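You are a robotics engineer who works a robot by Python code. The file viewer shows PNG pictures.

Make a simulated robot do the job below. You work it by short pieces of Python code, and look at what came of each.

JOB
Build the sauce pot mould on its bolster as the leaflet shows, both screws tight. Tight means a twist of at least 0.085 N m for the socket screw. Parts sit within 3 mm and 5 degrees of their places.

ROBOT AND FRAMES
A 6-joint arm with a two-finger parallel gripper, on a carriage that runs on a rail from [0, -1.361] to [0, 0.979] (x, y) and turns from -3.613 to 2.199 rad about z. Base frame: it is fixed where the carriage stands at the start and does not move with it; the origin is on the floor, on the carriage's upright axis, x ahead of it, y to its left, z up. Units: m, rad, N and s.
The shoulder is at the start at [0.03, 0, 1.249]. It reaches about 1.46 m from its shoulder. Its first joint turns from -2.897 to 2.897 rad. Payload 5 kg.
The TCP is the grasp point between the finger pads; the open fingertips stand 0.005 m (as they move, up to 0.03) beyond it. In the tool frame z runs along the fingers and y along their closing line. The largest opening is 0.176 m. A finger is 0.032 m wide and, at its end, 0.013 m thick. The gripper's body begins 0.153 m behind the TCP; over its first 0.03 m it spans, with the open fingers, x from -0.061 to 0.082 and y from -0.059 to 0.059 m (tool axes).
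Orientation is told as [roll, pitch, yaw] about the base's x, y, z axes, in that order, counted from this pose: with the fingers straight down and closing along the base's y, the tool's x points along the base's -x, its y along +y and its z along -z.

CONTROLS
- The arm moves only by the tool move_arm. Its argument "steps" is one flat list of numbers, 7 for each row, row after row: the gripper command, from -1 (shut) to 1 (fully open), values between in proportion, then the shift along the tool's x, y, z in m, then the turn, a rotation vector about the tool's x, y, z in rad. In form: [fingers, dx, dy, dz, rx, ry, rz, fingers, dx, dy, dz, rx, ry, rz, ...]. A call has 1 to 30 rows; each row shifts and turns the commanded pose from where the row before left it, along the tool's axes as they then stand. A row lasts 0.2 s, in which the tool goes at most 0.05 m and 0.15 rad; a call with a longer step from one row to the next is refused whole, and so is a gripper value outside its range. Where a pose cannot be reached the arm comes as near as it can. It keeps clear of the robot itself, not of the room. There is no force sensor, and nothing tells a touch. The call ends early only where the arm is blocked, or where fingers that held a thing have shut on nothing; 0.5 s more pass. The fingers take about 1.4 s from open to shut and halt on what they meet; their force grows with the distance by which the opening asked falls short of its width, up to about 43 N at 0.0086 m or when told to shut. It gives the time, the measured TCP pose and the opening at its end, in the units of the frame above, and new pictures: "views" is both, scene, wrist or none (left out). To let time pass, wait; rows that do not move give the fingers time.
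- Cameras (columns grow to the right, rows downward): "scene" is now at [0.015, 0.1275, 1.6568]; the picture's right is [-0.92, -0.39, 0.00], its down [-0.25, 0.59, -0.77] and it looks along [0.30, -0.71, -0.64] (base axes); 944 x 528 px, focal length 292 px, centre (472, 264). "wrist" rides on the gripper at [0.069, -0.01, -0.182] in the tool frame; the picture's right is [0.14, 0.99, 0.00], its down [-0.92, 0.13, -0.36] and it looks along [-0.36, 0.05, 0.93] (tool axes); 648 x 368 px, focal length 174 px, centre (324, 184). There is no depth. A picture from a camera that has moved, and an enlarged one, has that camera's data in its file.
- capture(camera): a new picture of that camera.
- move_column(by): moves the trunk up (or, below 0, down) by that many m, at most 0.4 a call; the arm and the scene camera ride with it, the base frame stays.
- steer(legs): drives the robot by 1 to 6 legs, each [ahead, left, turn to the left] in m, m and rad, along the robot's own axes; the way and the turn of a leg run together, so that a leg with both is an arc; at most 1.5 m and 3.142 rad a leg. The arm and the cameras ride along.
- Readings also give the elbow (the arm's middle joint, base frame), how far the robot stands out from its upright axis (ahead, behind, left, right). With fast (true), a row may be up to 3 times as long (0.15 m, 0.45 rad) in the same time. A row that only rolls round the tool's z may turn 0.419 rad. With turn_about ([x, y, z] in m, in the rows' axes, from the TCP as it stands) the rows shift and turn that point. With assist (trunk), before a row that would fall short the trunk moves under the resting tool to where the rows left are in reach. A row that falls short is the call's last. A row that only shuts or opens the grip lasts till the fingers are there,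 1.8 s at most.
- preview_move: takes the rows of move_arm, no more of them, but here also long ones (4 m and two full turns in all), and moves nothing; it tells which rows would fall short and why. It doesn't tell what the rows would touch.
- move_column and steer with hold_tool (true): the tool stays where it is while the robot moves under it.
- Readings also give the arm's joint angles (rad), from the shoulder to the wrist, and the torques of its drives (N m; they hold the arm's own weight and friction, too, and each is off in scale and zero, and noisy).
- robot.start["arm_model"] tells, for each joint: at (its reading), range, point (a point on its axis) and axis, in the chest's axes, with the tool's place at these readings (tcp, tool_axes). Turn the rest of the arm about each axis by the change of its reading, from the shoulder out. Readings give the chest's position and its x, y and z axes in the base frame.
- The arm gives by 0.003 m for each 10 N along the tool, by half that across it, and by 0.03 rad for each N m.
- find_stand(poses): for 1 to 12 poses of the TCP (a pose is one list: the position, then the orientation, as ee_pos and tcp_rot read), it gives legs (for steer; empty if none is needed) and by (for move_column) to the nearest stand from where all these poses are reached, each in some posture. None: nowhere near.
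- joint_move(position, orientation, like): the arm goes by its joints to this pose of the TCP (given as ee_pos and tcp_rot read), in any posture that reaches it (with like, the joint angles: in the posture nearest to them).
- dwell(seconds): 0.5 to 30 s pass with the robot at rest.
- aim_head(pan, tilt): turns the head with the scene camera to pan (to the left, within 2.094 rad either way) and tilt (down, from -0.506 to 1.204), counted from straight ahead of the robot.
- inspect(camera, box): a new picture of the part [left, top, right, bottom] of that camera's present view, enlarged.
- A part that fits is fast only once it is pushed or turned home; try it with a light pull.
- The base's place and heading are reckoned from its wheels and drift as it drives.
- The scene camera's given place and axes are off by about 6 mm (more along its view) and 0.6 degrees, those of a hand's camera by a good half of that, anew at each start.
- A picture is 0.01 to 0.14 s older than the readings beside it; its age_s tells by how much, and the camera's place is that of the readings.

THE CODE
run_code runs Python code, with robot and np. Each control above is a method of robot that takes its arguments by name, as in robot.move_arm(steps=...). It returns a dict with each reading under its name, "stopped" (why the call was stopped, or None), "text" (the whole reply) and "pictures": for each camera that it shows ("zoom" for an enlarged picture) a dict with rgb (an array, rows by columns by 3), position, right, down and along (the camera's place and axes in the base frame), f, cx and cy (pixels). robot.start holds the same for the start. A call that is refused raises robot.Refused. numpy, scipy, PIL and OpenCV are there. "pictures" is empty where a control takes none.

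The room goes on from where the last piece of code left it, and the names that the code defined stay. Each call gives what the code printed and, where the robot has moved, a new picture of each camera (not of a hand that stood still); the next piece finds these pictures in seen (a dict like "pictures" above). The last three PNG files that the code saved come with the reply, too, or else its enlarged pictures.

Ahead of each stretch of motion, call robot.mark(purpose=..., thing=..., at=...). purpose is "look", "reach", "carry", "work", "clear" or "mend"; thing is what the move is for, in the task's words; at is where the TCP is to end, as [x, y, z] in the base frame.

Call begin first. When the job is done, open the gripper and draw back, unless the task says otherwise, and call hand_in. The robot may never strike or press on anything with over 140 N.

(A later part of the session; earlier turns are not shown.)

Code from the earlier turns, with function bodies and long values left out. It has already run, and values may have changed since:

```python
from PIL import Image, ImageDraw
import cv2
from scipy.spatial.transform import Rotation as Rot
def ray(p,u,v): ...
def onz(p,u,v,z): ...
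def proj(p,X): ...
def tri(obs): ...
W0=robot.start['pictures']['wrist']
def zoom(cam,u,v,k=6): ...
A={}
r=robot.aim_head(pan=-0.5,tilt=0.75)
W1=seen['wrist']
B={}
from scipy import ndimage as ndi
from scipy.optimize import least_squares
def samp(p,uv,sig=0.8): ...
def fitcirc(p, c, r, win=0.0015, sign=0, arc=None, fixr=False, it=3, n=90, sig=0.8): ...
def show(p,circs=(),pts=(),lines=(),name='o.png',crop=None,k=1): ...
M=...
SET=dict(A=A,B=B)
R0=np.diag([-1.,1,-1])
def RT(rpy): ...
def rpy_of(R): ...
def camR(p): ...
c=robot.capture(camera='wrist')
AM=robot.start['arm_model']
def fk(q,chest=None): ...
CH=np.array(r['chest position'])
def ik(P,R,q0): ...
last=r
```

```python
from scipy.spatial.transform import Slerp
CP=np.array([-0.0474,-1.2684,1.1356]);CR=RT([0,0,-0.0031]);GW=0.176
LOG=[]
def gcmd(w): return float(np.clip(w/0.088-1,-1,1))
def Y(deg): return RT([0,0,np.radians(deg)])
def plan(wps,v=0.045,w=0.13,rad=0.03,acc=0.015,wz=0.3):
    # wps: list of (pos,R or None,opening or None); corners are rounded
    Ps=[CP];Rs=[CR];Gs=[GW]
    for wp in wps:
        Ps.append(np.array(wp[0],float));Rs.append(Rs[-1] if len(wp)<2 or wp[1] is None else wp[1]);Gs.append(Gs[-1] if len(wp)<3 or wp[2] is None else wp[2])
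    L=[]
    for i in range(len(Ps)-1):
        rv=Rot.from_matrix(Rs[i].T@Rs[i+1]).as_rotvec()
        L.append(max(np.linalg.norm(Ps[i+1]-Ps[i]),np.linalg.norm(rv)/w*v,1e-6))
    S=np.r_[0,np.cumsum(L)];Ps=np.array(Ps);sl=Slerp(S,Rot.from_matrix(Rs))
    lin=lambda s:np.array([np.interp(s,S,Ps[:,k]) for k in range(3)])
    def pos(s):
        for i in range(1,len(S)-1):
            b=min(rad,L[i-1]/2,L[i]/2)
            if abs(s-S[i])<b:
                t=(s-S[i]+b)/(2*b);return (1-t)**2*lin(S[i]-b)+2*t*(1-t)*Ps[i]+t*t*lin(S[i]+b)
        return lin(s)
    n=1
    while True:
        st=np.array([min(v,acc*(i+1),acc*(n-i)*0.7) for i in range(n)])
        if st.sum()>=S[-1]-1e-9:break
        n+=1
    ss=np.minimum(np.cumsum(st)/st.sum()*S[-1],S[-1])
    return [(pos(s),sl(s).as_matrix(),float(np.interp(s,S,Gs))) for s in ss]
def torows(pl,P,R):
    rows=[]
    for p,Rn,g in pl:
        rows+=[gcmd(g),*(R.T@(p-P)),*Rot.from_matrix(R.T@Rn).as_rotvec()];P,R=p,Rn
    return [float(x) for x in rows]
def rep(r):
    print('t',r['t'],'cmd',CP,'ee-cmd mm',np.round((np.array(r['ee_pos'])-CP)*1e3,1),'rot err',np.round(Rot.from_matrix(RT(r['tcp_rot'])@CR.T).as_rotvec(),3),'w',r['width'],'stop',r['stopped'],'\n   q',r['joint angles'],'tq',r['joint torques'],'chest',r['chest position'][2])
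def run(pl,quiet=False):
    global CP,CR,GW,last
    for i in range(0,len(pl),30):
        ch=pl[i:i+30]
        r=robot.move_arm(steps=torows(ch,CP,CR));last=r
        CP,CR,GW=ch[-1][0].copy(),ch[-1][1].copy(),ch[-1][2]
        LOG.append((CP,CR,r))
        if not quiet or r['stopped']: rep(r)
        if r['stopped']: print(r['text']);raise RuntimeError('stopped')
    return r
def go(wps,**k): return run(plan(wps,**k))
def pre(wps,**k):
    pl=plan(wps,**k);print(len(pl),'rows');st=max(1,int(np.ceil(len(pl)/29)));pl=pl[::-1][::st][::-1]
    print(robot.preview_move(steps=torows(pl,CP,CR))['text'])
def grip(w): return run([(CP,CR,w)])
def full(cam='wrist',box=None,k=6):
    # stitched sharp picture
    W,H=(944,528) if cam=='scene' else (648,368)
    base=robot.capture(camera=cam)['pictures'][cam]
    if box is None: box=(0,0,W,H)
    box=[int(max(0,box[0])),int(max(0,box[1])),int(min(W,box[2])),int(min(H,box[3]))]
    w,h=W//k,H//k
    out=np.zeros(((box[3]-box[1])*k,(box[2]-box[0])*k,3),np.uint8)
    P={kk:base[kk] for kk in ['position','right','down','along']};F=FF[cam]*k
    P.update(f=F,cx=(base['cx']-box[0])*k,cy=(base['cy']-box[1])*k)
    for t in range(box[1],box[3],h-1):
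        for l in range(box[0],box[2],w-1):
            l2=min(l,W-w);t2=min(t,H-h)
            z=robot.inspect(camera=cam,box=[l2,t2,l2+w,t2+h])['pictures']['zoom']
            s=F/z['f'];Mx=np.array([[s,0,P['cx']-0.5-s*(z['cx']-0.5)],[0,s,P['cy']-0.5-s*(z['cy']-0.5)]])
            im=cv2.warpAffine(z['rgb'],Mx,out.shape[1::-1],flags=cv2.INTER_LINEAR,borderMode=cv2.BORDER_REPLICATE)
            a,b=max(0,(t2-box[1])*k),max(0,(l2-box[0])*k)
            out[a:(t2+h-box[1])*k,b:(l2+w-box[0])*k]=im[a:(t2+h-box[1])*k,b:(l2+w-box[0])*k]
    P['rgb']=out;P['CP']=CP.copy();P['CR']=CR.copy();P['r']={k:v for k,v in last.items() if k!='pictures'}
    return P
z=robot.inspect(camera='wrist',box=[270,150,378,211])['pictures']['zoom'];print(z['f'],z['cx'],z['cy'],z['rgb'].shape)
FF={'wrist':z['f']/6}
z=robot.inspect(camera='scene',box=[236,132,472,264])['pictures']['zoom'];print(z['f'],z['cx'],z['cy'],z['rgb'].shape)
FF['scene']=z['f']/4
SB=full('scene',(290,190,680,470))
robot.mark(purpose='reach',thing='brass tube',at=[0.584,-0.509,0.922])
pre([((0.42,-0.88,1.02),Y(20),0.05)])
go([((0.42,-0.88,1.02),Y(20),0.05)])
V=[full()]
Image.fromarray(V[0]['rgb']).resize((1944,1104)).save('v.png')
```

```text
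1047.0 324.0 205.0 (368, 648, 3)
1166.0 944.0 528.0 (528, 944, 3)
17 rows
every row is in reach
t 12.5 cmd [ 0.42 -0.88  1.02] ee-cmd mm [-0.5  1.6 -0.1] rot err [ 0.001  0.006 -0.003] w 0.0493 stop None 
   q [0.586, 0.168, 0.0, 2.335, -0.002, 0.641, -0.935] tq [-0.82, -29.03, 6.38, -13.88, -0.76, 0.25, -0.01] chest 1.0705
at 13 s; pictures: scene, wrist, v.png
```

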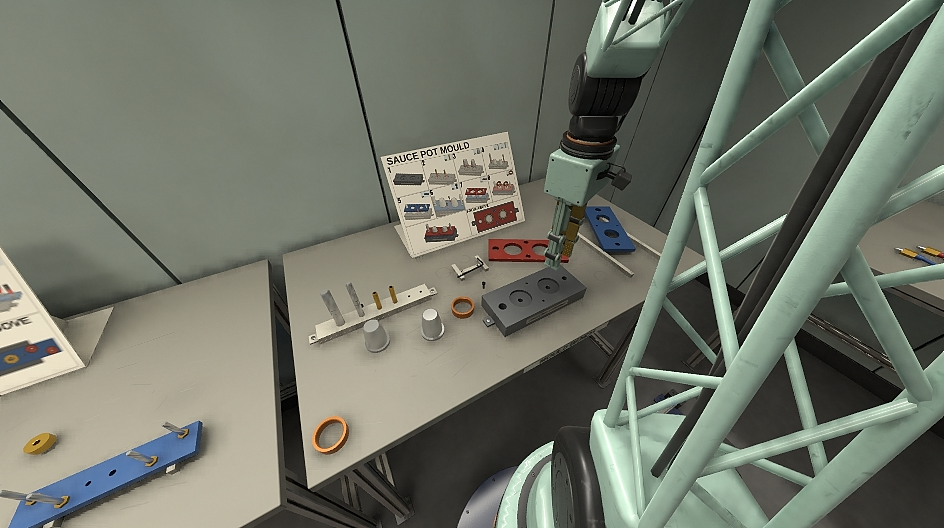

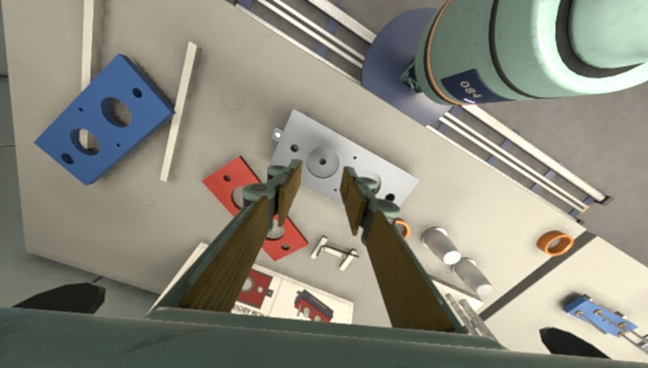

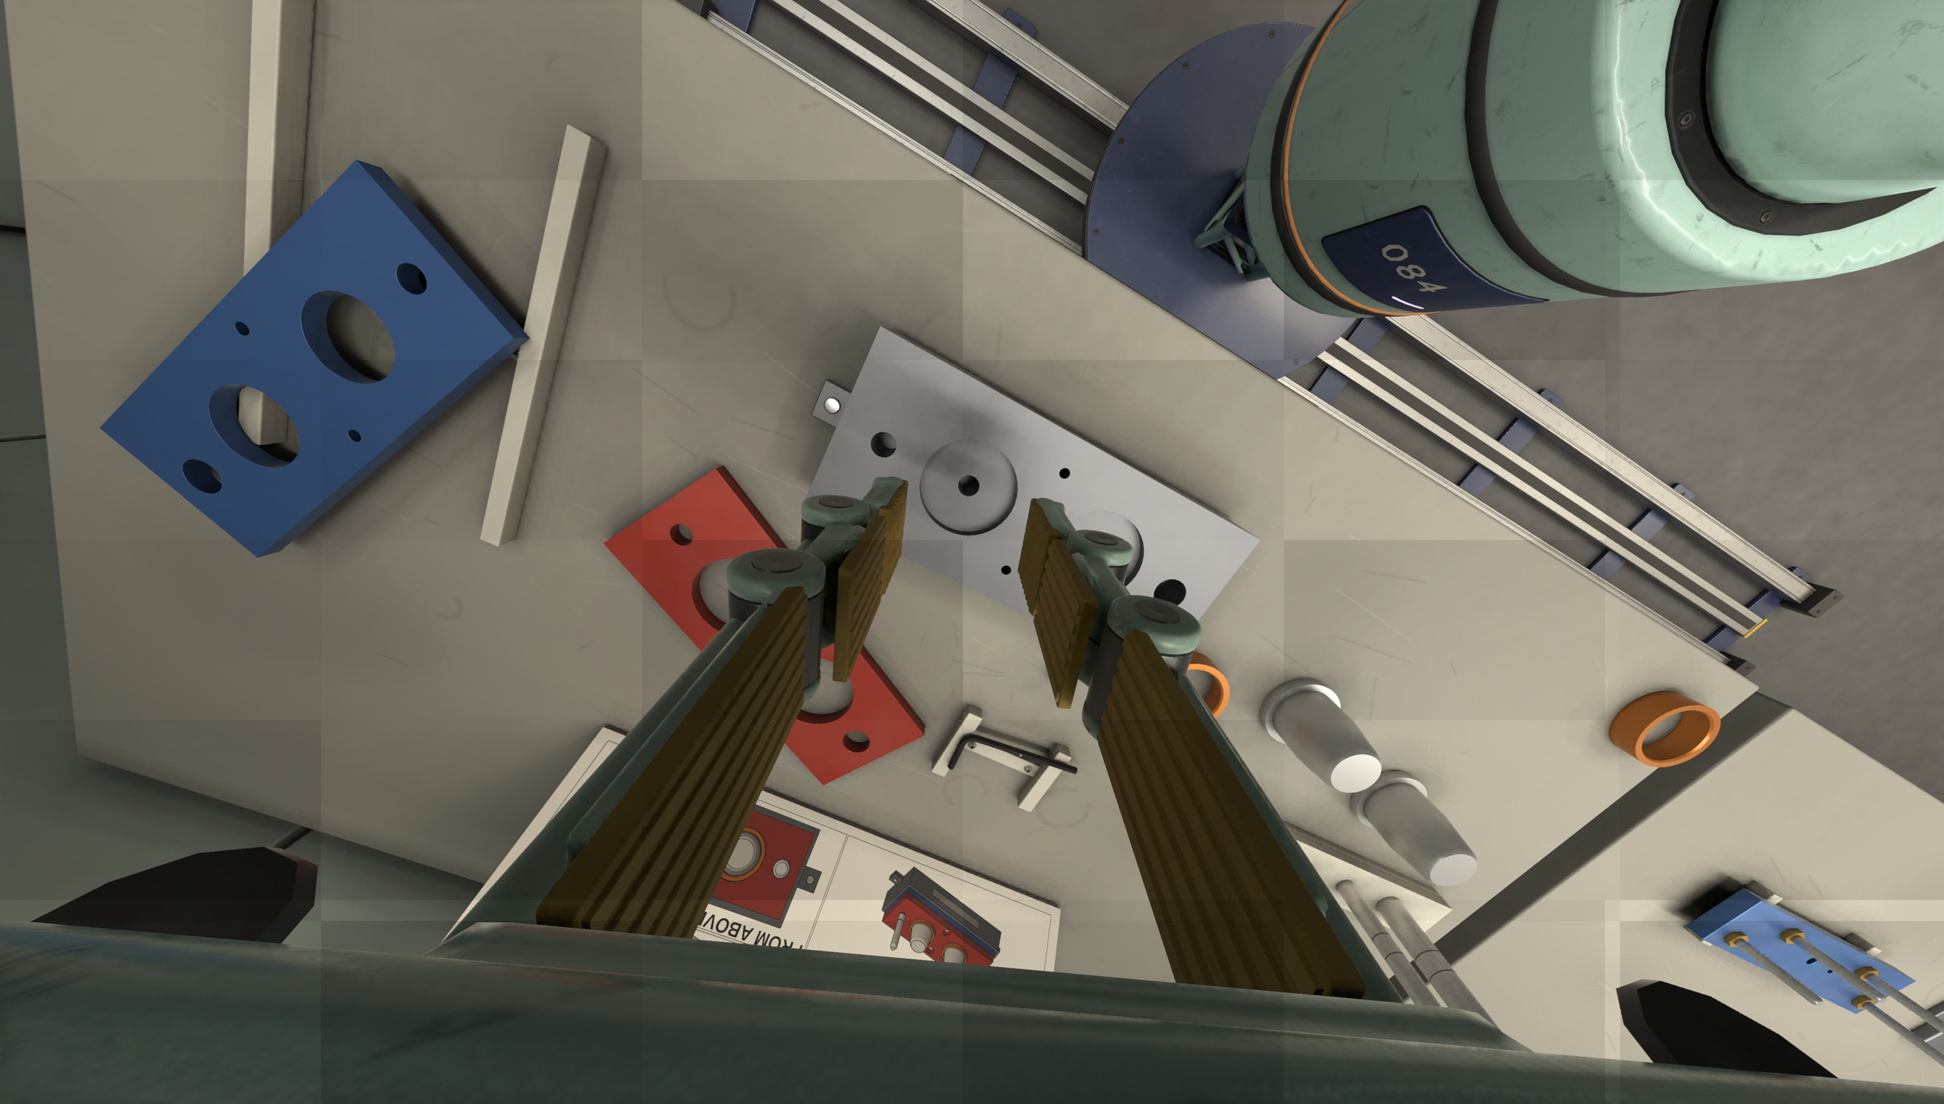

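```python
def full(cam='wrist',box=None,k=6):
    W,H=(944,528) if cam=='scene' else (648,368)
    base=robot.capture(camera=cam)['pictures'][cam]
    if box is None: box=(0,0,W,H if cam=='scene' else 340)
    box=[int(max(0,box[0])),int(max(0,box[1])),int(min(W,box[2])),int(min(H,box[3]))]
    w,h=W//k,H//k
    out=np.zeros(((box[3]-box[1])*k,(box[2]-box[0])*k,3),np.float32);wt=np.zeros(out.shape[:2],np.float32)
    P={kk:base[kk] for kk in ['position','right','down','along']};F=FF[cam]*k
    P.update(f=F,cx=(base['cx']-box[0])*k,cy=(base['cy']-box[1])*k)
    def grid(a,b,s,Mx):
        if b-a<=s: return [min(max(0,(a+b-s)//2),Mx-s)]
        n=int(np.ceil((b-a-s)/(s-6)))+1;return [int(round(x)) for x in np.linspace(a,b-s,n)]
    for t2 in grid(box[1],box[3],h,H):
        for l2 in grid(box[0],box[2],w,W):
            z=robot.inspect(camera=cam,box=[l2,t2,l2+w,t2+h])['pictures']['zoom']
            g=base['rgb'][t2:t2+h,l2:l2+w].reshape(-1,3).mean(0)/z['rgb'].reshape(-1,3).mean(0)
            s=F/z['f'];Mx=np.array([[s,0,P['cx']-0.5-s*(z['cx']-0.5)],[0,s,P['cy']-0.5-s*(z['cy']-0.5)]])
            ww=np.outer(np.clip(np.minimum(np.arange(H)+1,H-np.arange(H))/30,0,1),np.clip(np.minimum(np.arange(W)+1,W-np.arange(W))/30,0,1)).astype(np.float32)
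            out+=cv2.warpAffine((z['rgb']*g).astype(np.float32)*ww[...,None],Mx,out.shape[1::-1]);wt+=cv2.warpAffine(ww,Mx,out.shape[1::-1])
    P['rgb']=np.clip(out/np.maximum(wt,1e-6)[...,None],0,255).astype(np.uint8);P['CP']=CP.copy();P['CR']=CR.copy();P['r']={k:v for k,v in last.items() if k!='pictures'};P['cam']=cam
    P['pos0']=np.array(P['position']);P['R0']=camR(P)
    return P
def save(p,name='v.png',k=0.5,crop=None):
    im=Image.fromarray(p['rgb'])
    if crop: im=im.crop(crop)
    im.resize((int(im.width*k),int(im.height*k)),Image.LANCZOS).save(name)
V=[full()]
G0=full('scene',(520,130,650,290));save(G0,'g.png',1)
go([((0.54,-0.70,0.995),Y(45),0.045)])
V.append(full());save(V[1])
```

```text
t 14.7 cmd [ 0.54  -0.7    0.995] ee-cmd mm [ 0.9  0.8 -0.8] rot err [-0.004  0.003  0.002] w 0.0462 stop None 
   q [0.152, 0.26, 0.0, 2.271, -0.005, 0.613, -0.937] tq [1.9, -33.21, 5.68, -13.74, -0.61, 0.09, 0.07] chest 1.0705
at 15 s; pictures: scene, wrist, g.png, v.png
```

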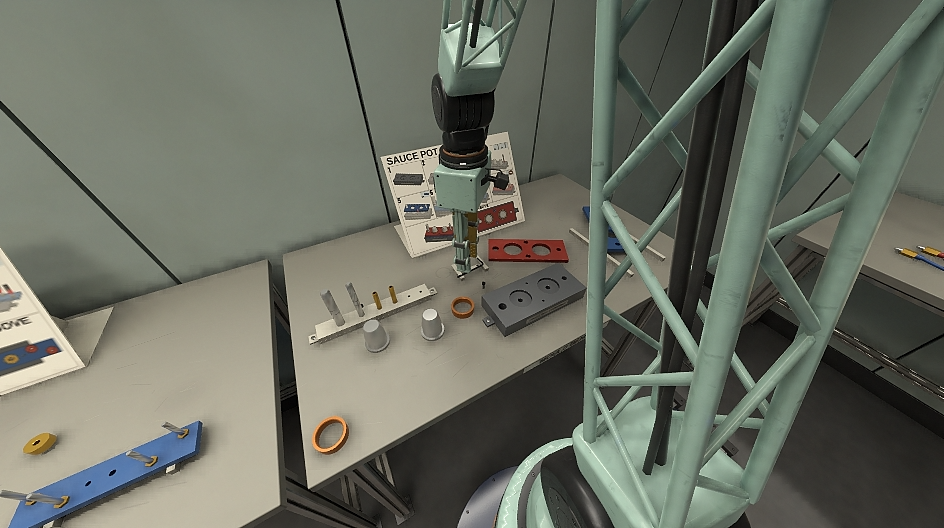

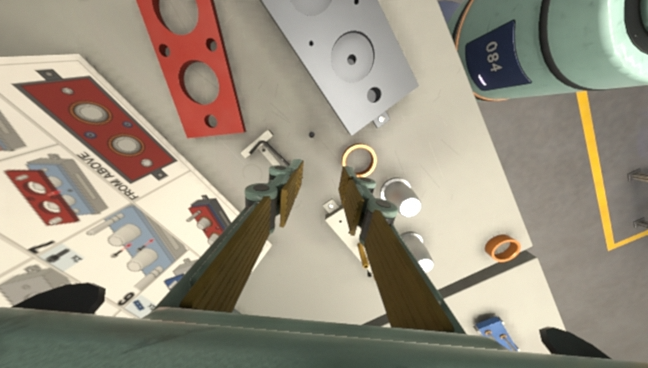

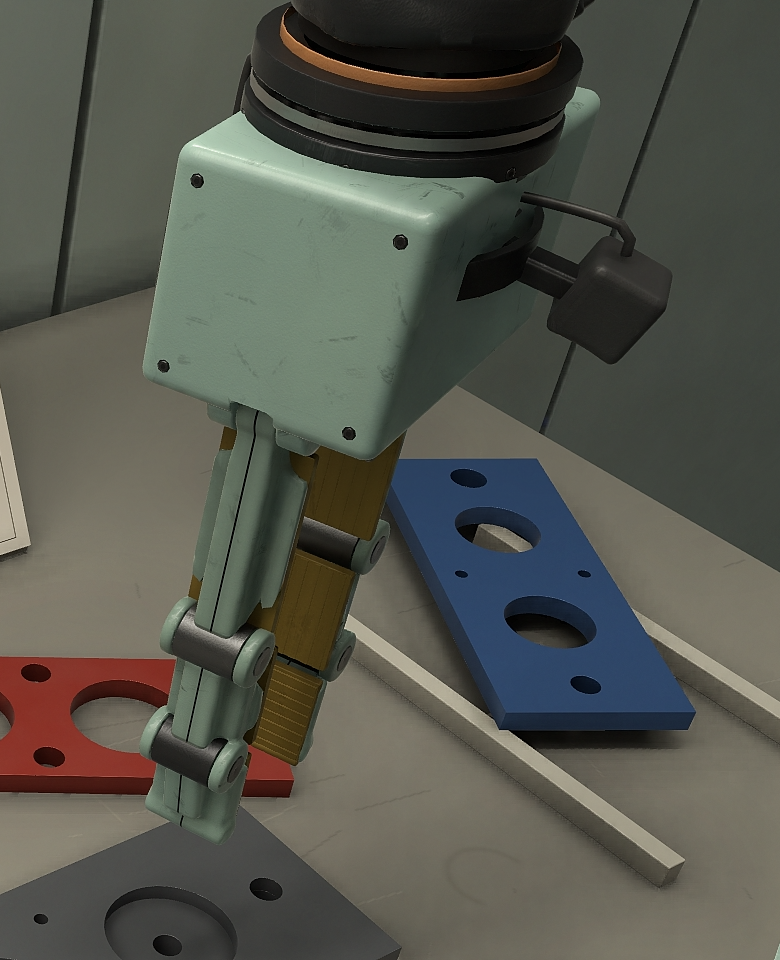

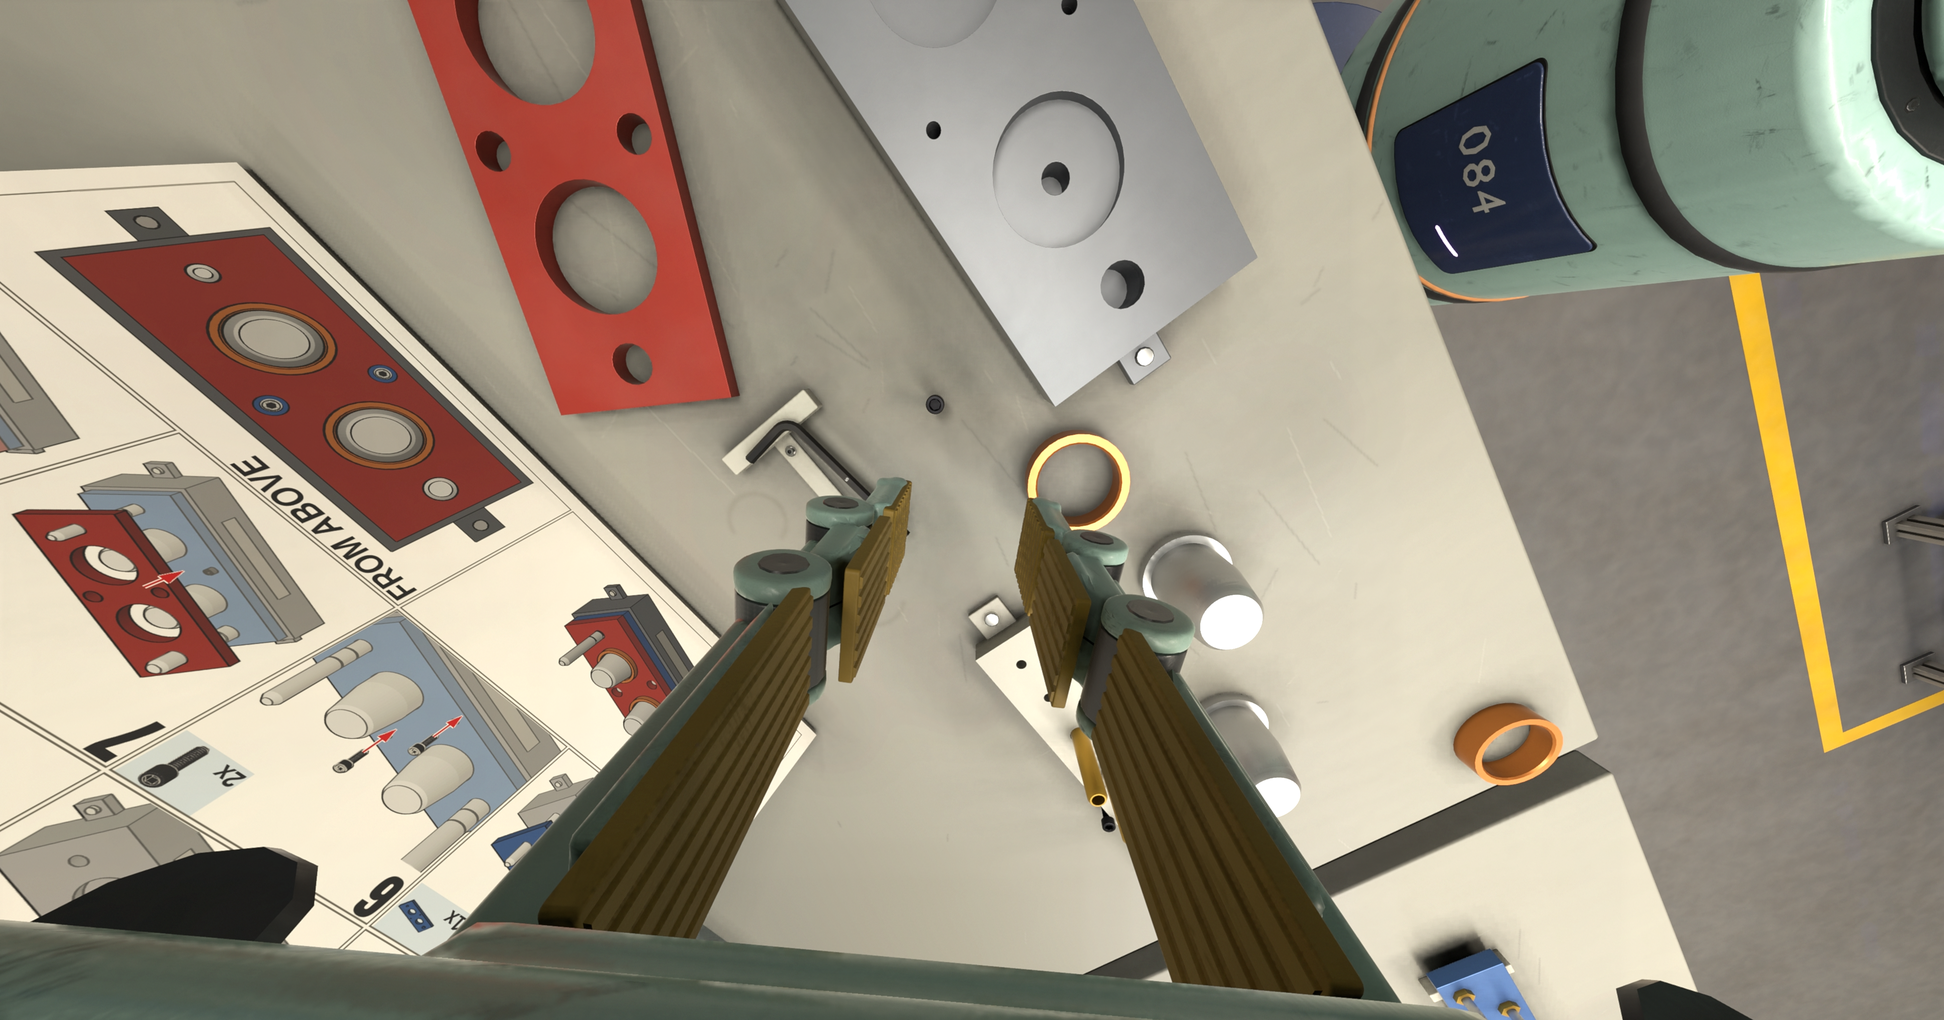

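```python
SB['cam']='scene';SB['pos0']=np.array(SB['position']);SB['R0']=camR(SB)
def b2s(k,u,v):
    p=B[k];return proj(SB,ray(p,u,v)[0]+ray(p,u,v)[1])
# name: radius, seeds
FE=dict(
 hT=(.0105,dict(S=b2s('bol',308,362),v0=(1170,594),v1=(1123,284.5))),
 ht=(.0075,dict(S=b2s('bol',677,193.5),v0=(883.5,444))),
 sF=(.0033,dict(S=b2s('bol',552,327.5),v0=(1065,473),v1=(1069.5,5))),
 sB=(.0033,dict(S=b2s('bol',453,223),v0=(1006,570),v1=(933.5,130))),
 t1=(.0064,dict(S=b2s('bol',414.5,325),v1=(1055.5,178.5))),
 t2=(.0064,dict(S=b2s('bol',579,249),v0=(969,485))),
 r2=(.0035,dict(S=b2s('rack',762.5,143),v1=(1021.5,664))),
 tubeB=(.0038,dict(S=b2s('rack',584,114),v1=(1098,800))),
 c1=(.0155,dict(S=b2s('rack',818,278.5),v0=(1356,773),v1=(1231,622))),
 c2=(.0155,dict(S=b2s('rack',467,346.5),v0=(1453,869))),
 rT=(.0105,dict(S=b2s('red',326,224),v0=(856,741),v1=(632,363))),
 rt=(.008,dict(S=b2s('red',703,231),v0=(681,534))),
 rF=(.008,dict(S=b2s('red',520.5,271),v1=(634,134))),
 rB=(.008,dict(S=b2s('red',507.5,187),v1=(493,151))),
 bT=(.0105,dict(S=b2s('blue',371,94.5),v0=(202,476))),
 bt=(.008,dict(S=b2s('blue',487,300.5),v0=(412,278))),
 b1=(.0035,dict(S=b2s('blue',363.5,190),v0=(355,435.5))),
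 b2=(.0035,dict(S=b2s('blue',486,190),v0=(242,328))),
 ringA=(.0275,dict(S=b2s('key',428.5,356.5),v1=(1079,483))),
 ringB=(.0275,dict(S=b2s('ringB',462,264),v0=(1679,735.5),v1=(1518,751))),
)
PV=dict(S=SB,v0=V[0],v1=V[1])
OBS={};X0={}
def seedfit(p,uv,z,r,**k):
    c=onz(p,uv[0],uv[1],z);c,rr,e,Q=fitcirc(p,c,r,win=min(0.0015,r*.4),**k);return c,rr,e
for n,(rad_,sd) in FE.items():
    sd={k:(np.array(v)*(1 if k=='S' else 2)) for k,v in sd.items()}
    X,res=tri([(PV[k],*v) for k,v in sd.items()]);X0[n]=X
    s=''
    for k,v in sd.items():
        c,rr,e=seedfit(PV[k],v,X[2],rad_);OBS[n,k]=proj(PV[k],c);s+=' %s r%.2f e%.2f d%.1f'%(k,rr*1e3,e*1e3,np.linalg.norm(OBS[n,k]-v))
    print(n,X,np.round(res*1e3,1),s)
```

```text
hT [ 0.4255 -0.7346  0.9022] [4.5 3.3 1.6]  S r10.27 e0.06 d0.2 v0 r10.13 e0.07 d0.3 v1 r10.24 e0.03 d1.2
ht [ 0.4227 -0.9333  0.9056] [3.3 3.3]  S r7.22 e0.07 d0.0 v0 r7.15 e0.05 d1.7
sF [ 0.3904 -0.8341  0.9019] [4.6 3.1 1.8]  S r3.16 e0.05 d0.3 v0 r3.05 e0.03 d1.0 v1 r3.16 e0.02 d0.9
sB [ 0.4597 -0.8345  0.9025] [4.3 2.9 1.6]  S r3.18 e0.08 d0.3 v0 r3.01 e0.04 d0.4 v1 r3.15 e0.02 d0.6
t1 [ 0.4246 -0.7917  0.8896] [2.5 2.5]  S r6.41 e0.07 d0.1 v1 r6.51 e0.03 d0.8
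t2 [ 0.4229 -0.8788  0.8973] [3.3 3.3]  S r6.30 e0.07 d0.6 v0 r6.30 e0.04 d1.7
r2 [ 0.5894 -0.5801  0.8775] [2.8 2.8]  S r3.47 e0.06 d0.3 v1 r3.34 e0.05 d1.2
tubeB [ 0.5897 -0.5082  0.9352] [2.9 2.9]  S r3.95 e0.06 d0.2 v1 r3.83 e0.05 d1.0
c1 [ 0.4703 -0.5622  0.9285] [4.2 3.2 1.4]  S r16.33 e0.07 d0.4 v0 r16.53 e0.06 d1.8 v1 r16.55 e0.04 d1.7
c2 [ 0.5046 -0.4354  0.9281] [4. 4.]  S r16.34 e0.08 d0.6 v0 r16.54 e0.07 d3.1
rT [ 0.6501 -0.8591  0.8753] [3.3 1.9 1.5]  S r10.51 e0.12 d1.0 v0 r10.44 e0.08 d1.7 v1 r10.53 e0.04 d2.8
rt [ 0.5433 -1.0266  0.8802] [2.4 2.4]  S r7.47 e0.09 d0.6 v0 r7.35 e0.05 d2.1
rF [ 0.5727 -0.9322  0.8664] [1.6 1.6]  S r8.16 e0.09 d0.3 v1 r8.28 e0.03 d0.7
rB [ 0.6342 -0.9699  0.865 ] [1.2 1.2]  S r8.14 e0.11 d0.5 v1 r8.29 e0.03 d1.5
bT [ 0.6137 -1.2581  0.9157] [1.7 1.7]  S r10.05 e0.14 d0.5 v0 r9.57 e0.06 d1.5
bt [ 0.4635 -1.192   0.8917] [3.2 3.2]  S r7.57 e0.12 d0.5 v0 r7.41 e0.04 d1.9
b1 [ 0.5594 -1.1998  0.9015] [2.5 2.5]  S r3.35 e0.13 d0.3 v0 r3.28 e0.05 d0.8
b2 [ 0.5323 -1.2697  0.8927] [3. 3.]  S r3.41 e0.16 d0.1 v0 r3.39 e0.06 d1.2
ringA [ 0.493  -0.6593  0.8744] [2.1 2.1]  S r27.42 e0.21 d3.7 v1 r27.71 e0.21 d5.4
ringB [ 0.3468 -0.3022  0.8762] [5.8 4.8 1.9]  S r27.35 e0.24 d4.7 v0 r27.58 e0.17 d4.8 v1 r27.59 e0.22 d1.4
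at 15 s; pictures: none, as the robot has not moved
```

```python
MP=np.array([0.069,-0.010,-0.182])
def orth(R): U,_,Vt=np.linalg.svd(R);return U@Vt
MR=orth(sum([RT(robot.start['tcp_rot']).T@camR(W0)]+[RT(v['r']['tcp_rot']).T@v['R0'] for v in V]+[RT([0,-.002,-.004]).T@camR(W1)]))
print(MR)
for v in V:
    Rt=v['R0']@MR.T;print('from cam',(v['pos0']-Rt@MP-v['CP'])*1e3,Rot.from_matrix(orth(Rt)@v['CR'].T).as_rotvec())
def setpose(p,pos,R): p['position']=pos;p['right'],p['down'],p['along']=R[:,0],R[:,1],R[:,2]
EX=lambda v:Rot.from_rotvec(v).as_matrix()
LEVEL=[['hT','ht','sF','sB'],['t1','t2'],['rT','rt','rF','rB'],['c1','c2'],['ringA','ringB'],['r1','r2'],['tubeA','tubeB']]
SIG=dict(ringA=3,ringB=3,c1=.7,c2=.7)
def bundle(verbose=True):
    global dMP,dMR,X0
    vs=list(PV);ns=[n for n in X0 if sum((n,k) in OBS for k in vs)>=2]
    def unpack(x):
        cams={}
        for i,k in enumerate(vs):
            p=PV[k];d=x[6+6*i:12+6*i]
            if p['cam']=='scene': cams[k]=(p['pos0']+d[:3],EX(d[3:])@orth(p['R0']),None,None)
            else:
                Pt=p['CP']+d[:3];Rt=EX(d[3:])@p['CR']
                cams[k]=(Pt+Rt@(MP+x[:3]),Rt@EX(x[3:6])@MR,Pt,Rt)
        o=6+6*len(vs);return cams,{n:x[o+3*i:o+3*i+3] for i,n in enumerate(ns)}
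    def f(x,det=False):
        cams,X=unpack(x);r=[x[:3]/.003,x[3:6]/.006];D={}
        for i,k in enumerate(vs):
            p=PV[k];d=x[6+6*i:12+6*i];pos,R,Pt,Rt=cams[k]
            if p['cam']=='scene': r+=[d[:3]/.006,d[3:]/.01]
            else:
                r+=[(Pt-np.array(p['r']['ee_pos']))/.0008,Rot.from_matrix(Rt@RT(p['r']['tcp_rot']).T).as_rotvec()/.002,
                    (Pt+Rt@MP-p['pos0'])/.0008,Rot.from_matrix(Rt@MR@orth(p['R0']).T).as_rotvec()/.002,d[:3]/.001,d[3:]/.004]
            for n in ns:
                if (n,k) in OBS:
                    c=R.T@(X[n]-pos);e=np.array([p['cx'],p['cy']])+p['f']*c[:2]/c[2]-OBS[n,k];r.append(e/SIG.get(n,.3));D[n,k]=e
        for g in LEVEL:
            z=np.array([X[n][2] for n in g if n in X])
            if len(z)>1:r.append((z-z.mean())/.0001)
        return D if det else np.concatenate(r)
    x0=np.r_[np.zeros(6+6*len(vs)),np.concatenate([X0[n] for n in ns])]
    s=least_squares(f,x0,x_scale=1e-3);s=least_squares(f,s.x,x_scale=1e-3,loss='soft_l1',f_scale=2)
    cams,X=unpack(s.x);X0.update(X);dMP,dMR=s.x[:3],s.x[3:6]
    for k in vs: setpose(PV[k],cams[k][0],cams[k][1])
    if verbose:
        sd=np.sqrt(np.diag(np.linalg.inv(s.jac.T@s.jac)))
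        print('cost',s.cost,'mount',s.x[:6]*1e3,'sd',sd[:6]*1e3)
        for i,k in enumerate(vs):print(k,np.round(s.x[6+6*i:12+6*i]*1e3,2))
        D=f(s.x,True)
        for n in ns: print(n,X[n],[(k,round(float(np.linalg.norm(D[n,k])),1)) for k in vs if (n,k) in D])
bundle()
```

```text
[[ 0.1386 -0.9222 -0.361 ]
 [ 0.9903  0.1294  0.0499]
 [ 0.0007 -0.3644  0.9312]]
from cam [-0.5828  1.3729  0.4771] [ 0.0014  0.0043 -0.0027]
from cam [ 1.6682  1.6278 -1.1012] [-0.0038  0.0021  0.0014]
cost 12.375159927680537 mount [-0.474  -1.1889 -1.2076 -0.1504  0.9503 -1.6593] sd [2.2218 2.9115 2.8372 1.8427 1.871  4.2497]
S [ 7.21 -3.67 -5.1   5.07 -9.11 -4.47]
v0 [-0.51  0.88 -0.08 -0.08  3.98 -2.69]
v1 [ 0.97  1.16 -0.47 -3.14  3.38  1.47]
hT [ 0.4278 -0.7353  0.9055] [('S', 0.1), ('v0', 0.1), ('v1', 0.1)]
ht [ 0.427  -0.9332  0.9055] [('S', 0.1), ('v0', 0.0)]
sF [ 0.3931 -0.8341  0.9055] [('S', 0.1), ('v0', 0.1), ('v1', 0.0)]
sB [ 0.4617 -0.8344  0.9056] [('S', 0.1), ('v0', 0.1), ('v1', 0.1)]
t1 [ 0.4276 -0.7898  0.8973] [('S', 0.1), ('v1', 0.0)]
t2 [ 0.4273 -0.8787  0.8973] [('S', 0.0), ('v0', 0.0)]
r2 [ 0.5899 -0.5822  0.8858] [('S', 0.1), ('v1', 0.1)]
tubeB [ 0.59   -0.5116  0.9424] [('S', 0.1), ('v1', 0.1)]
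c1 [ 0.472  -0.5646  0.9329] [('S', 0.2), ('v0', 0.2), ('v1', 0.3)]
c2 [ 0.5073 -0.4391  0.9329] [('S', 0.1), ('v0', 0.2)]
rT [ 0.652  -0.859   0.8775] [('S', 0.0), ('v0', 0.0), ('v1', 0.0)]
rt [ 0.5494 -1.0283  0.8775] [('S', 0.0), ('v0', 0.0)]
rF [ 0.5713 -0.9259  0.8775] [('S', 0.1), ('v1', 0.0)]
rB [ 0.6301 -0.9615  0.8775] [('S', 0.0), ('v1', 0.0)]
bT [ 0.6397 -1.2893  0.8918] [('S', 0.1), ('v0', 0.0)]
bt [ 0.4676 -1.1919  0.8914] [('S', 0.0), ('v0', 0.0)]
b1 [ 0.5707 -1.2109  0.8914] [('S', 0.1), ('v0', 0.0)]
b2 [ 0.5367 -1.2704  0.8917] [('S', 0.0), ('v0', 0.0)]
ringA [ 0.4951 -0.6615  0.8826] [('S', 3.5), ('v1', 1.8)]
ringB [ 0.3492 -0.3095  0.8826] [('S', 1.5), ('v0', 6.2), ('v1', 3.4)]
at 15 s; pictures: none, as the robot has not moved
```

```python
G1=full('scene',(420,180,520,290));save(G1,'g.png',1.5)
def scal(p):
    # give a scene picture the calibrated pose (head and trunk unmoved)
    setpose(p,SB['position'].copy(),camR(SB));return p
print(G1['pos0'],G0['pos0'],SB['pos0'],G1['along'],G0['along'],SB['R0'][:,2])
scal(G1);scal(G0)
save(V[1],'v.png',2,(1600,900,2300,1450))
```

```text
[ 0.0571 -0.4497  1.4737] [ 0.0572 -0.45    1.4738] [ 0.0571 -0.4498  1.4737] [ 0.6401 -0.3515 -0.6831] [ 0.64   -0.3514 -0.6833] [ 0.6401 -0.3516 -0.6832]
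at 15 s; pictures: g.png, v.png
```

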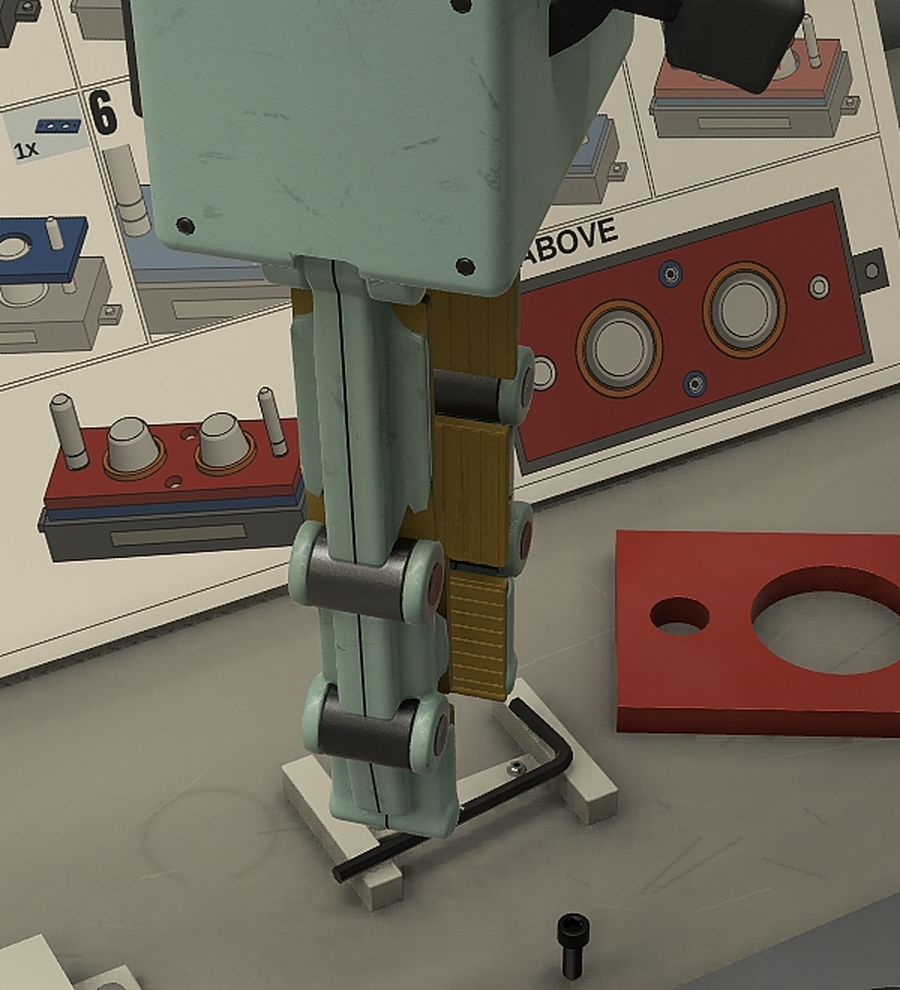

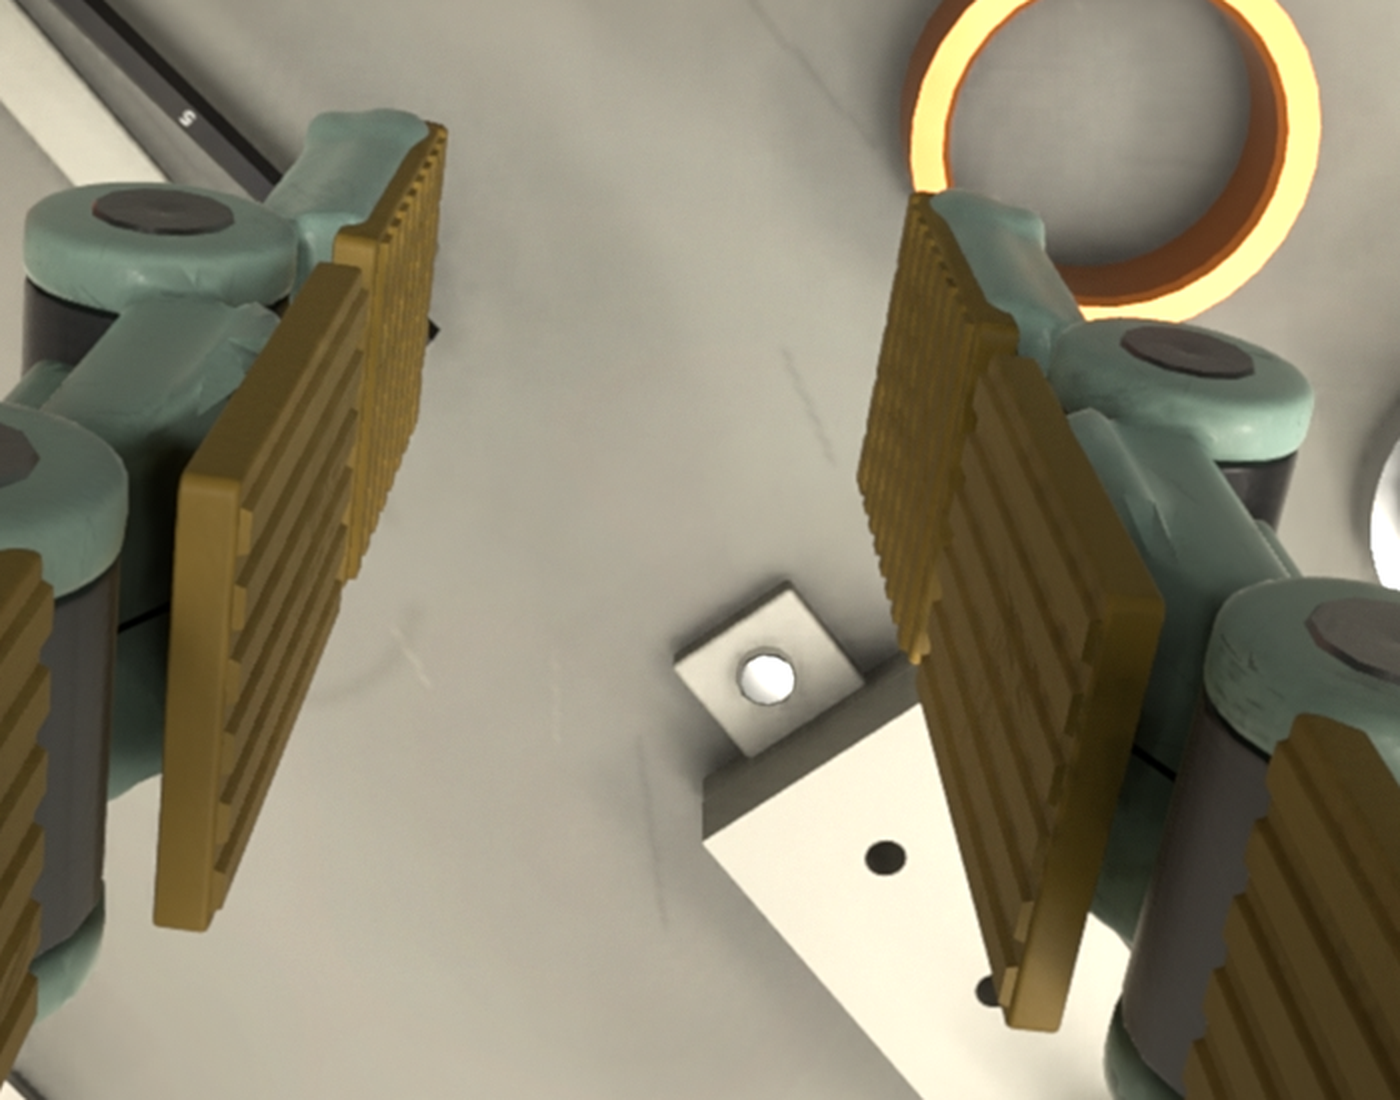

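```python
import inspect as _i
CSIG=[.00015,.0002]
def bundle(verbose=True):
    global dMP,dMR,X0
    vs=list(PV);ns=[n for n in X0 if sum((n,k) in OBS for k in vs)>=2]
    def unpack(x):
        cams={}
        for i,k in enumerate(vs):
            p=PV[k];d=x[6+6*i:12+6*i];R=EX(d[3:])@orth(p['R0']);pos=p['pos0']+d[:3]
            if p['cam']=='scene': cams[k]=(pos,R)
            else:
                Rt=R@MR.T;cams[k]=(pos+Rt@x[:3],Rt@EX(x[3:6])@MR)
        o=6+6*len(vs);return cams,{n:x[o+3*i:o+3*i+3] for i,n in enumerate(ns)}
    def f(x,det=False):
        cams,X=unpack(x);r=[x[:3]/.003,x[3:6]/.006];D={}
        for i,k in enumerate(vs):
            p=PV[k];d=x[6+6*i:12+6*i];pos,R=cams[k]
            r+=[d[:3]/.006,d[3:]/.01] if p['cam']=='scene' else [d[:3]/CSIG[0],d[3:]/CSIG[1]]
            for n in ns:
                if (n,k) in OBS:
                    c=R.T@(X[n]-pos);e=np.array([p['cx'],p['cy']])+p['f']*c[:2]/c[2]-OBS[n,k];r.append(e/SIG.get(n,.3));D[n,k]=e
        for g in LEVEL:
            z=np.array([X[n][2] for n in g if n in X])
            if len(z)>1:r.append((z-z.mean())/.0001)
        return D if det else np.concatenate(r)
    x0=np.r_[np.zeros(6+6*len(vs)),np.concatenate([X0[n] for n in ns])]
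    s=least_squares(f,x0,x_scale=1e-3);s=least_squares(f,s.x,x_scale=1e-3,loss='soft_l1',f_scale=2)
    cams,X=unpack(s.x);X0.update(X);dMP,dMR=s.x[:3],s.x[3:6]
    for k in vs: setpose(PV[k],cams[k][0],cams[k][1])
    if verbose:
        sd=np.sqrt(np.diag(np.linalg.inv(s.jac.T@s.jac)))
        print('cost',s.cost,'mount',s.x[:6]*1e3,'sd',sd[:6]*1e3)
        for i,k in enumerate(vs):print(k,np.round(s.x[6+6*i:12+6*i]*1e3,2))
        D=f(s.x,True)
        for n in ns: print(n,X[n],[(k,round(float(np.linalg.norm(D[n,k])),1)) for k in vs if (n,k) in D])
bundle()
def tool(p):
    Rt=orth(p['R0'])@MR.T;return p['pos0']-Rt@MP,Rt
def intool(p,X): P,R=tool(p);return (np.array(X)-P)@R
for a,b in [((446,128),(503,701)),((378,240),(505,578)),((163,211),(526,545))]:
    X,res=tri([(V[1],1600+a[0]/2,900+a[1]/2),(G1,b[0]/1.5,b[1]/1.5)]);print(intool(V[1],X),res)
X,res=tri([(V[1],1600+1187/2,900+353/2),(G1,441/1.5,739/1.5)]);print(intool(V[1],X),res)
for a,b in [((783,564),(527,388)),((1148,612),(437,586))]:
    X,res=tri([(V[1],a[0]*2,a[1]*2),(G1,b[0]/1.5,b[1]/1.5)]);print(intool(V[1],X),res)
```

```text
cost 14.810189692562506 mount [-2.5088 -3.6353 -1.1357  2.6108  1.6176  0.1413] sd [2.154  3.2833 2.8184 1.3145 1.2451 4.2139]
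S [  7.47   0.85  -4.58   2.75 -10.82  -6.85]
v0 [-0.01 -0.03 -0.15 -0.12 -0.01 -0.01]
v1 [0.   0.03 0.15 0.1  0.06 0.01]
hT [ 0.4315 -0.7355  0.9024] [('S', 0.2), ('v0', 0.2), ('v1', 0.2)]
ht [ 0.4305 -0.9354  0.9025] [('S', 0.1), ('v0', 0.1)]
sF [ 0.3963 -0.8351  0.9024] [('S', 0.1), ('v0', 0.2), ('v1', 0.1)]
sB [ 0.4656 -0.8356  0.9025] [('S', 0.1), ('v0', 0.3), ('v1', 0.3)]
t1 [ 0.4313 -0.7905  0.8942] [('S', 0.1), ('v1', 0.0)]
t2 [ 0.4308 -0.8803  0.8942] [('S', 0.1), ('v0', 0.0)]
r2 [ 0.5954 -0.5815  0.8824] [('S', 0.1), ('v1', 0.1)]
tubeB [ 0.5955 -0.5101  0.9394] [('S', 0.2), ('v1', 0.1)]
c1 [ 0.4764 -0.5634  0.9299] [('S', 0.2), ('v0', 0.6), ('v1', 0.5)]
c2 [ 0.5122 -0.4367  0.9299] [('S', 0.2), ('v0', 0.2)]
rT [ 0.6578 -0.861   0.8745] [('S', 0.2), ('v0', 0.2), ('v1', 0.2)]
rt [ 0.5539 -1.0318  0.8745] [('S', 0.1), ('v0', 0.0)]
rF [ 0.5761 -0.9284  0.8745] [('S', 0.0), ('v1', 0.0)]
rB [ 0.6356 -0.9647  0.8745] [('S', 0.0), ('v1', 0.0)]
bT [ 0.6434 -1.2939  0.8908] [('S', 0.1), ('v0', 0.0)]
bt [ 0.471  -1.1971  0.8886] [('S', 0.2), ('v0', 0.1)]
b1 [ 0.5749 -1.2161  0.8892] [('S', 0.0), ('v0', 0.0)]
b2 [ 0.5405 -1.2763  0.8893] [('S', 0.0), ('v0', 0.0)]
ringA [ 0.4998 -0.6611  0.8784] [('S', 2.3), ('v1', 1.3)]
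ringB [ 0.3532 -0.3059  0.8784] [('S', 1.3), ('v0', 9.0), ('v1', 5.6)]
[ 0.0141 -0.0315  0.0241] [0.0009 0.0009]
[ 0.0151 -0.0322 -0.0206] [0.0005 0.0005]
[ 0.0156 -0.0497 -0.0192] [0.0013 0.0013]
[ 0.0155  0.0347 -0.0202] [0.0013 0.0013]
[ 0.0158 -0.0504 -0.072 ] [0.0012 0.0012]
[ 0.0158  0.0356 -0.0718] [0.0015 0.0015]
at 15 s; pictures: none, as the robot has not moved
```

```python
def fingers():
    scal(G1);scal(G0)
    for a,b in [((446,128),(503,701)),((378,240),(505,578)),((163,211),(526,545)),((1187,353),(441,739))]:
        X,res=tri([(V[1],1600+a[0]/2,900+a[1]/2),(G1,b[0]/1.5,b[1]/1.5)]);print(intool(V[1],X),res)
    for a,b in [((783,564),(527,388)),((1148,612),(437,586))]:
        X,res=tri([(V[1],a[0]*2,a[1]*2),(G1,b[0]/1.5,b[1]/1.5)]);print(intool(V[1],X),res)
fingers()
def toolplane(p,u,v,ax,val):
    o,d=ray(p,u,v);P,R=tool(p);o=(o-P)@R;d=d@R;return o+d*(val-o[ax])/d[ax]
for a in [(446,128),(417,420),(378,240),(357,575)]: print(toolplane(V[1],1600+a[0]/2,900+a[1]/2,1,-.0281))
for a in [(909,196),(857,481),(970,322),(912,660)]: print(toolplane(V[1],1600+a[0]/2,900+a[1]/2,1,.0181))
```

```text
[ 0.0131 -0.0314  0.0234] [0.0002 0.0002]
[ 0.014  -0.0321 -0.0211] [0.0007 0.0007]
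[ 0.0146 -0.0497 -0.0199] [0.0001 0.0001]
[ 0.0143  0.0348 -0.0204] [0.0001 0.0001]
[ 0.0146 -0.0506 -0.0723] [0. 0.]
[ 0.0144  0.0358 -0.0719] [0.0003 0.0003]
[ 0.0232 -0.0281 -0.015 ]
[-0.0029 -0.0281 -0.0149]
[ 0.026  -0.0281 -0.0563]
[-0.0003 -0.0281 -0.0508]
[0.009  0.0181 0.0381]
[-0.025   0.0181  0.0377]
[ 0.0117  0.0181 -0.0121]
[-0.019   0.0181 -0.0166]
at 15 s; pictures: none, as the robot has not moved
```

```python
def g2s(p,u,v): return np.array([u-p['cx']+SB['cx'],v-p['cy']+SB['cy']])
for n,a,b in [('kL1',(1600+163/2,900+211/2),(526,545)),('kR1',(1600+1187/2,900+353/2),(441,739)),('kL2',(783*2,564*2),(527,388)),('kR2',(1148*2,612*2),(437,586))]:
    OBS[n,'v1']=np.array(a);OBS[n,'S']=g2s(G1,b[0]/1.5,b[1]/1.5);X0[n]=tri([(V[1],*a),(SB,*OBS[n,'S'])])[0];SIG[n]=1.0
PADS=[((446,128),(417,420),-1),((378,240),(357,575),-1),((909,196),(857,481),1),((970,322),(912,660),1)]
def extra(cams,X):
    t={n:intool(V[1],X[n]) for n in ['kL1','kR1','kL2','kR2']};r=[]
    for a,b in [('kL1','kR1'),('kL2','kR2')]: r+=[(t[a][1]+t[b][1])/.0004,(t[a][0]-t[b][0])/.0004,(t[a][2]-t[b][2])/.0006]
    pos,R=cams['v1'];P,Rt=tool(V[1]);o=(pos-P)@Rt
    for (a,b,s),z in zip(PADS,[t['kL1'][2]+.0433,t['kL1'][2]-.0012]*2):
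        xs=[]
        for q in (a,b):
            d=Rt.T@R@np.array([(1600+q[0]/2-V[1]['cx'])/V[1]['f'],(900+q[1]/2-V[1]['cy'])/V[1]['f'],1]);xs.append((o+d*(z-o[2])/d[2])[0])
        r.append(sum(xs)/.001)
    return np.array(r)
def bundle(verbose=True):
    global dMP,dMR,X0
    vs=list(PV);ns=[n for n in X0 if sum((n,k) in OBS for k in vs)>=2]
    def unpack(x):
        cams={}
        for i,k in enumerate(vs):
            p=PV[k];d=x[6+6*i:12+6*i];R=EX(d[3:])@orth(p['R0']);pos=p['pos0']+d[:3]
            if p['cam']=='scene': cams[k]=(pos,R)
            else:
                Rt=R@MR.T;cams[k]=(pos+Rt@x[:3],Rt@EX(x[3:6])@MR)
        o=6+6*len(vs);return cams,{n:x[o+3*i:o+3*i+3] for i,n in enumerate(ns)}
    def f(x,det=False):
        cams,X=unpack(x);r=[x[:3]/.003,x[3:6]/.006,extra(cams,X)];D={}
        for i,k in enumerate(vs):
            p=PV[k];d=x[6+6*i:12+6*i];pos,R=cams[k]
            r+=[d[:3]/.006,d[3:]/.01] if p['cam']=='scene' else [d[:3]/CSIG[0],d[3:]/CSIG[1]]
            for n in ns:
                if (n,k) in OBS:
                    c=R.T@(X[n]-pos);e=np.array([p['cx'],p['cy']])+p['f']*c[:2]/c[2]-OBS[n,k];r.append(e/SIG.get(n,.3));D[n,k]=e
        for g in LEVEL:
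            z=np.array([X[n][2] for n in g if n in X])
            if len(z)>1:r.append((z-z.mean())/.0001)
        return (D,extra(cams,X)) if det else np.concatenate(r)
    x0=np.r_[np.zeros(6+6*len(vs)),np.concatenate([X0[n] for n in ns])]
    s=least_squares(f,x0,x_scale=1e-3);s=least_squares(f,s.x,x_scale=1e-3,loss='soft_l1',f_scale=2)
    cams,X=unpack(s.x);X0.update(X);dMP,dMR=s.x[:3],s.x[3:6]
    for k in vs: setpose(PV[k],cams[k][0],cams[k][1])
    if verbose:
        sd=np.sqrt(np.diag(np.linalg.inv(s.jac.T@s.jac)))
        print('cost',s.cost,'mount',s.x[:6]*1e3,'sd',sd[:6]*1e3)
        for i,k in enumerate(vs):print(k,np.round(s.x[6+6*i:12+6*i]*1e3,2))
        D,E=f(s.x,True);print(E.round(1))
        for n in ns: print(n,X[n],[(k,round(float(np.linalg.norm(D[n,k])),1)) for k in vs if (n,k) in D])
LEVEL.append(['bT','bt','b1','b2'])
bundle();fingers()
def cal(p):
    if p['cam']=='scene':
        D=camR(SB)@orth(SB['R0']).T;Dl=orth(SB['R0']).T@camR(SB);R=orth(p['R0'])
        setpose(p,p['pos0']+R@orth(SB['R0']).T@(SB['position']-SB['pos0']),R@Dl)
    else:
        Rt=orth(p['R0'])@MR.T;setpose(p,p['pos0']+Rt@dMP,Rt@EX(dMR)@MR)
    return p
def cap(cam):
    p=dict(robot.capture(camera=cam)['pictures'][cam]);p['cam']=cam;p['pos0']=np.array(p['position']);p['R0']=camR(p);return cal(p)
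def now(): return tool(cap('wrist'))
def look(cam,X,w=150,h=110):
    u,v=proj(cap(cam),X);return cal(full(cam,(u-w/2,v-h/2,u+w/2,v+h/2)))
```

```text
cost 29.164854816181517 mount [-1.8859  3.7251 -1.7519  2.7852  2.4993 -2.4359] sd [0.5577 0.3112 2.9508 1.2614 1.108  1.3479]
S [ 8.12  0.2  -7.66  2.23 -9.4  -4.3 ]
v0 [-0.01 -0.04 -0.2  -0.17 -0.   -0.03]
v1 [-0.01  0.06  0.2   0.15  0.07  0.03]
[-0.   0.2  0.4 -0.2  0.2 -0.2 -2.1  3.  -2.8  1.7]
hT [ 0.4268 -0.7313  0.9072] [('S', 0.2), ('v0', 0.2), ('v1', 0.2)]
ht [ 0.4262 -0.9284  0.9073] [('S', 0.2), ('v0', 0.1)]
sF [ 0.3923 -0.8296  0.9072] [('S', 0.0), ('v0', 0.2), ('v1', 0.1)]
sB [ 0.4606 -0.8299  0.9073] [('S', 0.1), ('v0', 0.4), ('v1', 0.3)]
t1 [ 0.4267 -0.7855  0.8991] [('S', 0.1), ('v1', 0.0)]
t2 [ 0.4264 -0.8741  0.8991] [('S', 0.1), ('v0', 0.1)]
r2 [ 0.5879 -0.5792  0.8872] [('S', 0.1), ('v1', 0.1)]
tubeB [ 0.5878 -0.5088  0.9433] [('S', 0.3), ('v1', 0.2)]
c1 [ 0.4705 -0.5616  0.9341] [('S', 0.2), ('v0', 0.7), ('v1', 0.7)]
c2 [ 0.5055 -0.4367  0.9341] [('S', 0.3), ('v0', 0.2)]
rT [ 0.65   -0.8545  0.8795] [('S', 0.3), ('v0', 0.1), ('v1', 0.2)]
rt [ 0.5482 -1.0232  0.8795] [('S', 0.1), ('v0', 0.1)]
rF [ 0.5697 -0.9211  0.8795] [('S', 0.0), ('v1', 0.0)]
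rB [ 0.6285 -0.9568  0.8795] [('S', 0.2), ('v1', 0.0)]
bT [ 0.6387 -1.2836  0.8939] [('S', 0.3), ('v0', 0.1)]
bt [ 0.4668 -1.1861  0.8939] [('S', 0.3), ('v0', 0.1)]
b1 [ 0.5695 -1.205   0.8939] [('S', 0.1), ('v0', 0.0)]
b2 [ 0.5359 -1.2647  0.8939] [('S', 0.1), ('v0', 0.1)]
ringA [ 0.4938 -0.6579  0.8833] [('S', 2.2), ('v1', 1.2)]
ringB [ 0.3485 -0.3082  0.8833] [('S', 1.2), ('v0', 9.4), ('v1', 6.0)]
kL1 [ 0.5599 -0.7389  1.0171] [('S', 0.4), ('v1', 0.1)]
kR1 [ 0.5011 -0.6801  1.0173] [('S', 0.3), ('v1', 0.2)]
kL2 [ 0.5607 -0.7394  1.0684] [('S', 0.4), ('v1', 0.1)]
kR2 [ 0.5005 -0.6793  1.0682] [('S', 1.0), ('v1', 0.3)]
[ 0.0146 -0.0236  0.0197] [0.0002 0.0002]
[ 0.0155 -0.0244 -0.0242] [0.0008 0.0008]
[ 0.016  -0.0416 -0.023 ] [0.0001 0.0001]
[ 0.0159  0.0416 -0.0235] [0. 0.]
[ 0.0159 -0.0425 -0.0746] [0.0001 0.0001]
[ 0.016   0.0425 -0.0742] [0.0002 0.0002]
at 15 s; pictures: none, as the robot has not moved
```

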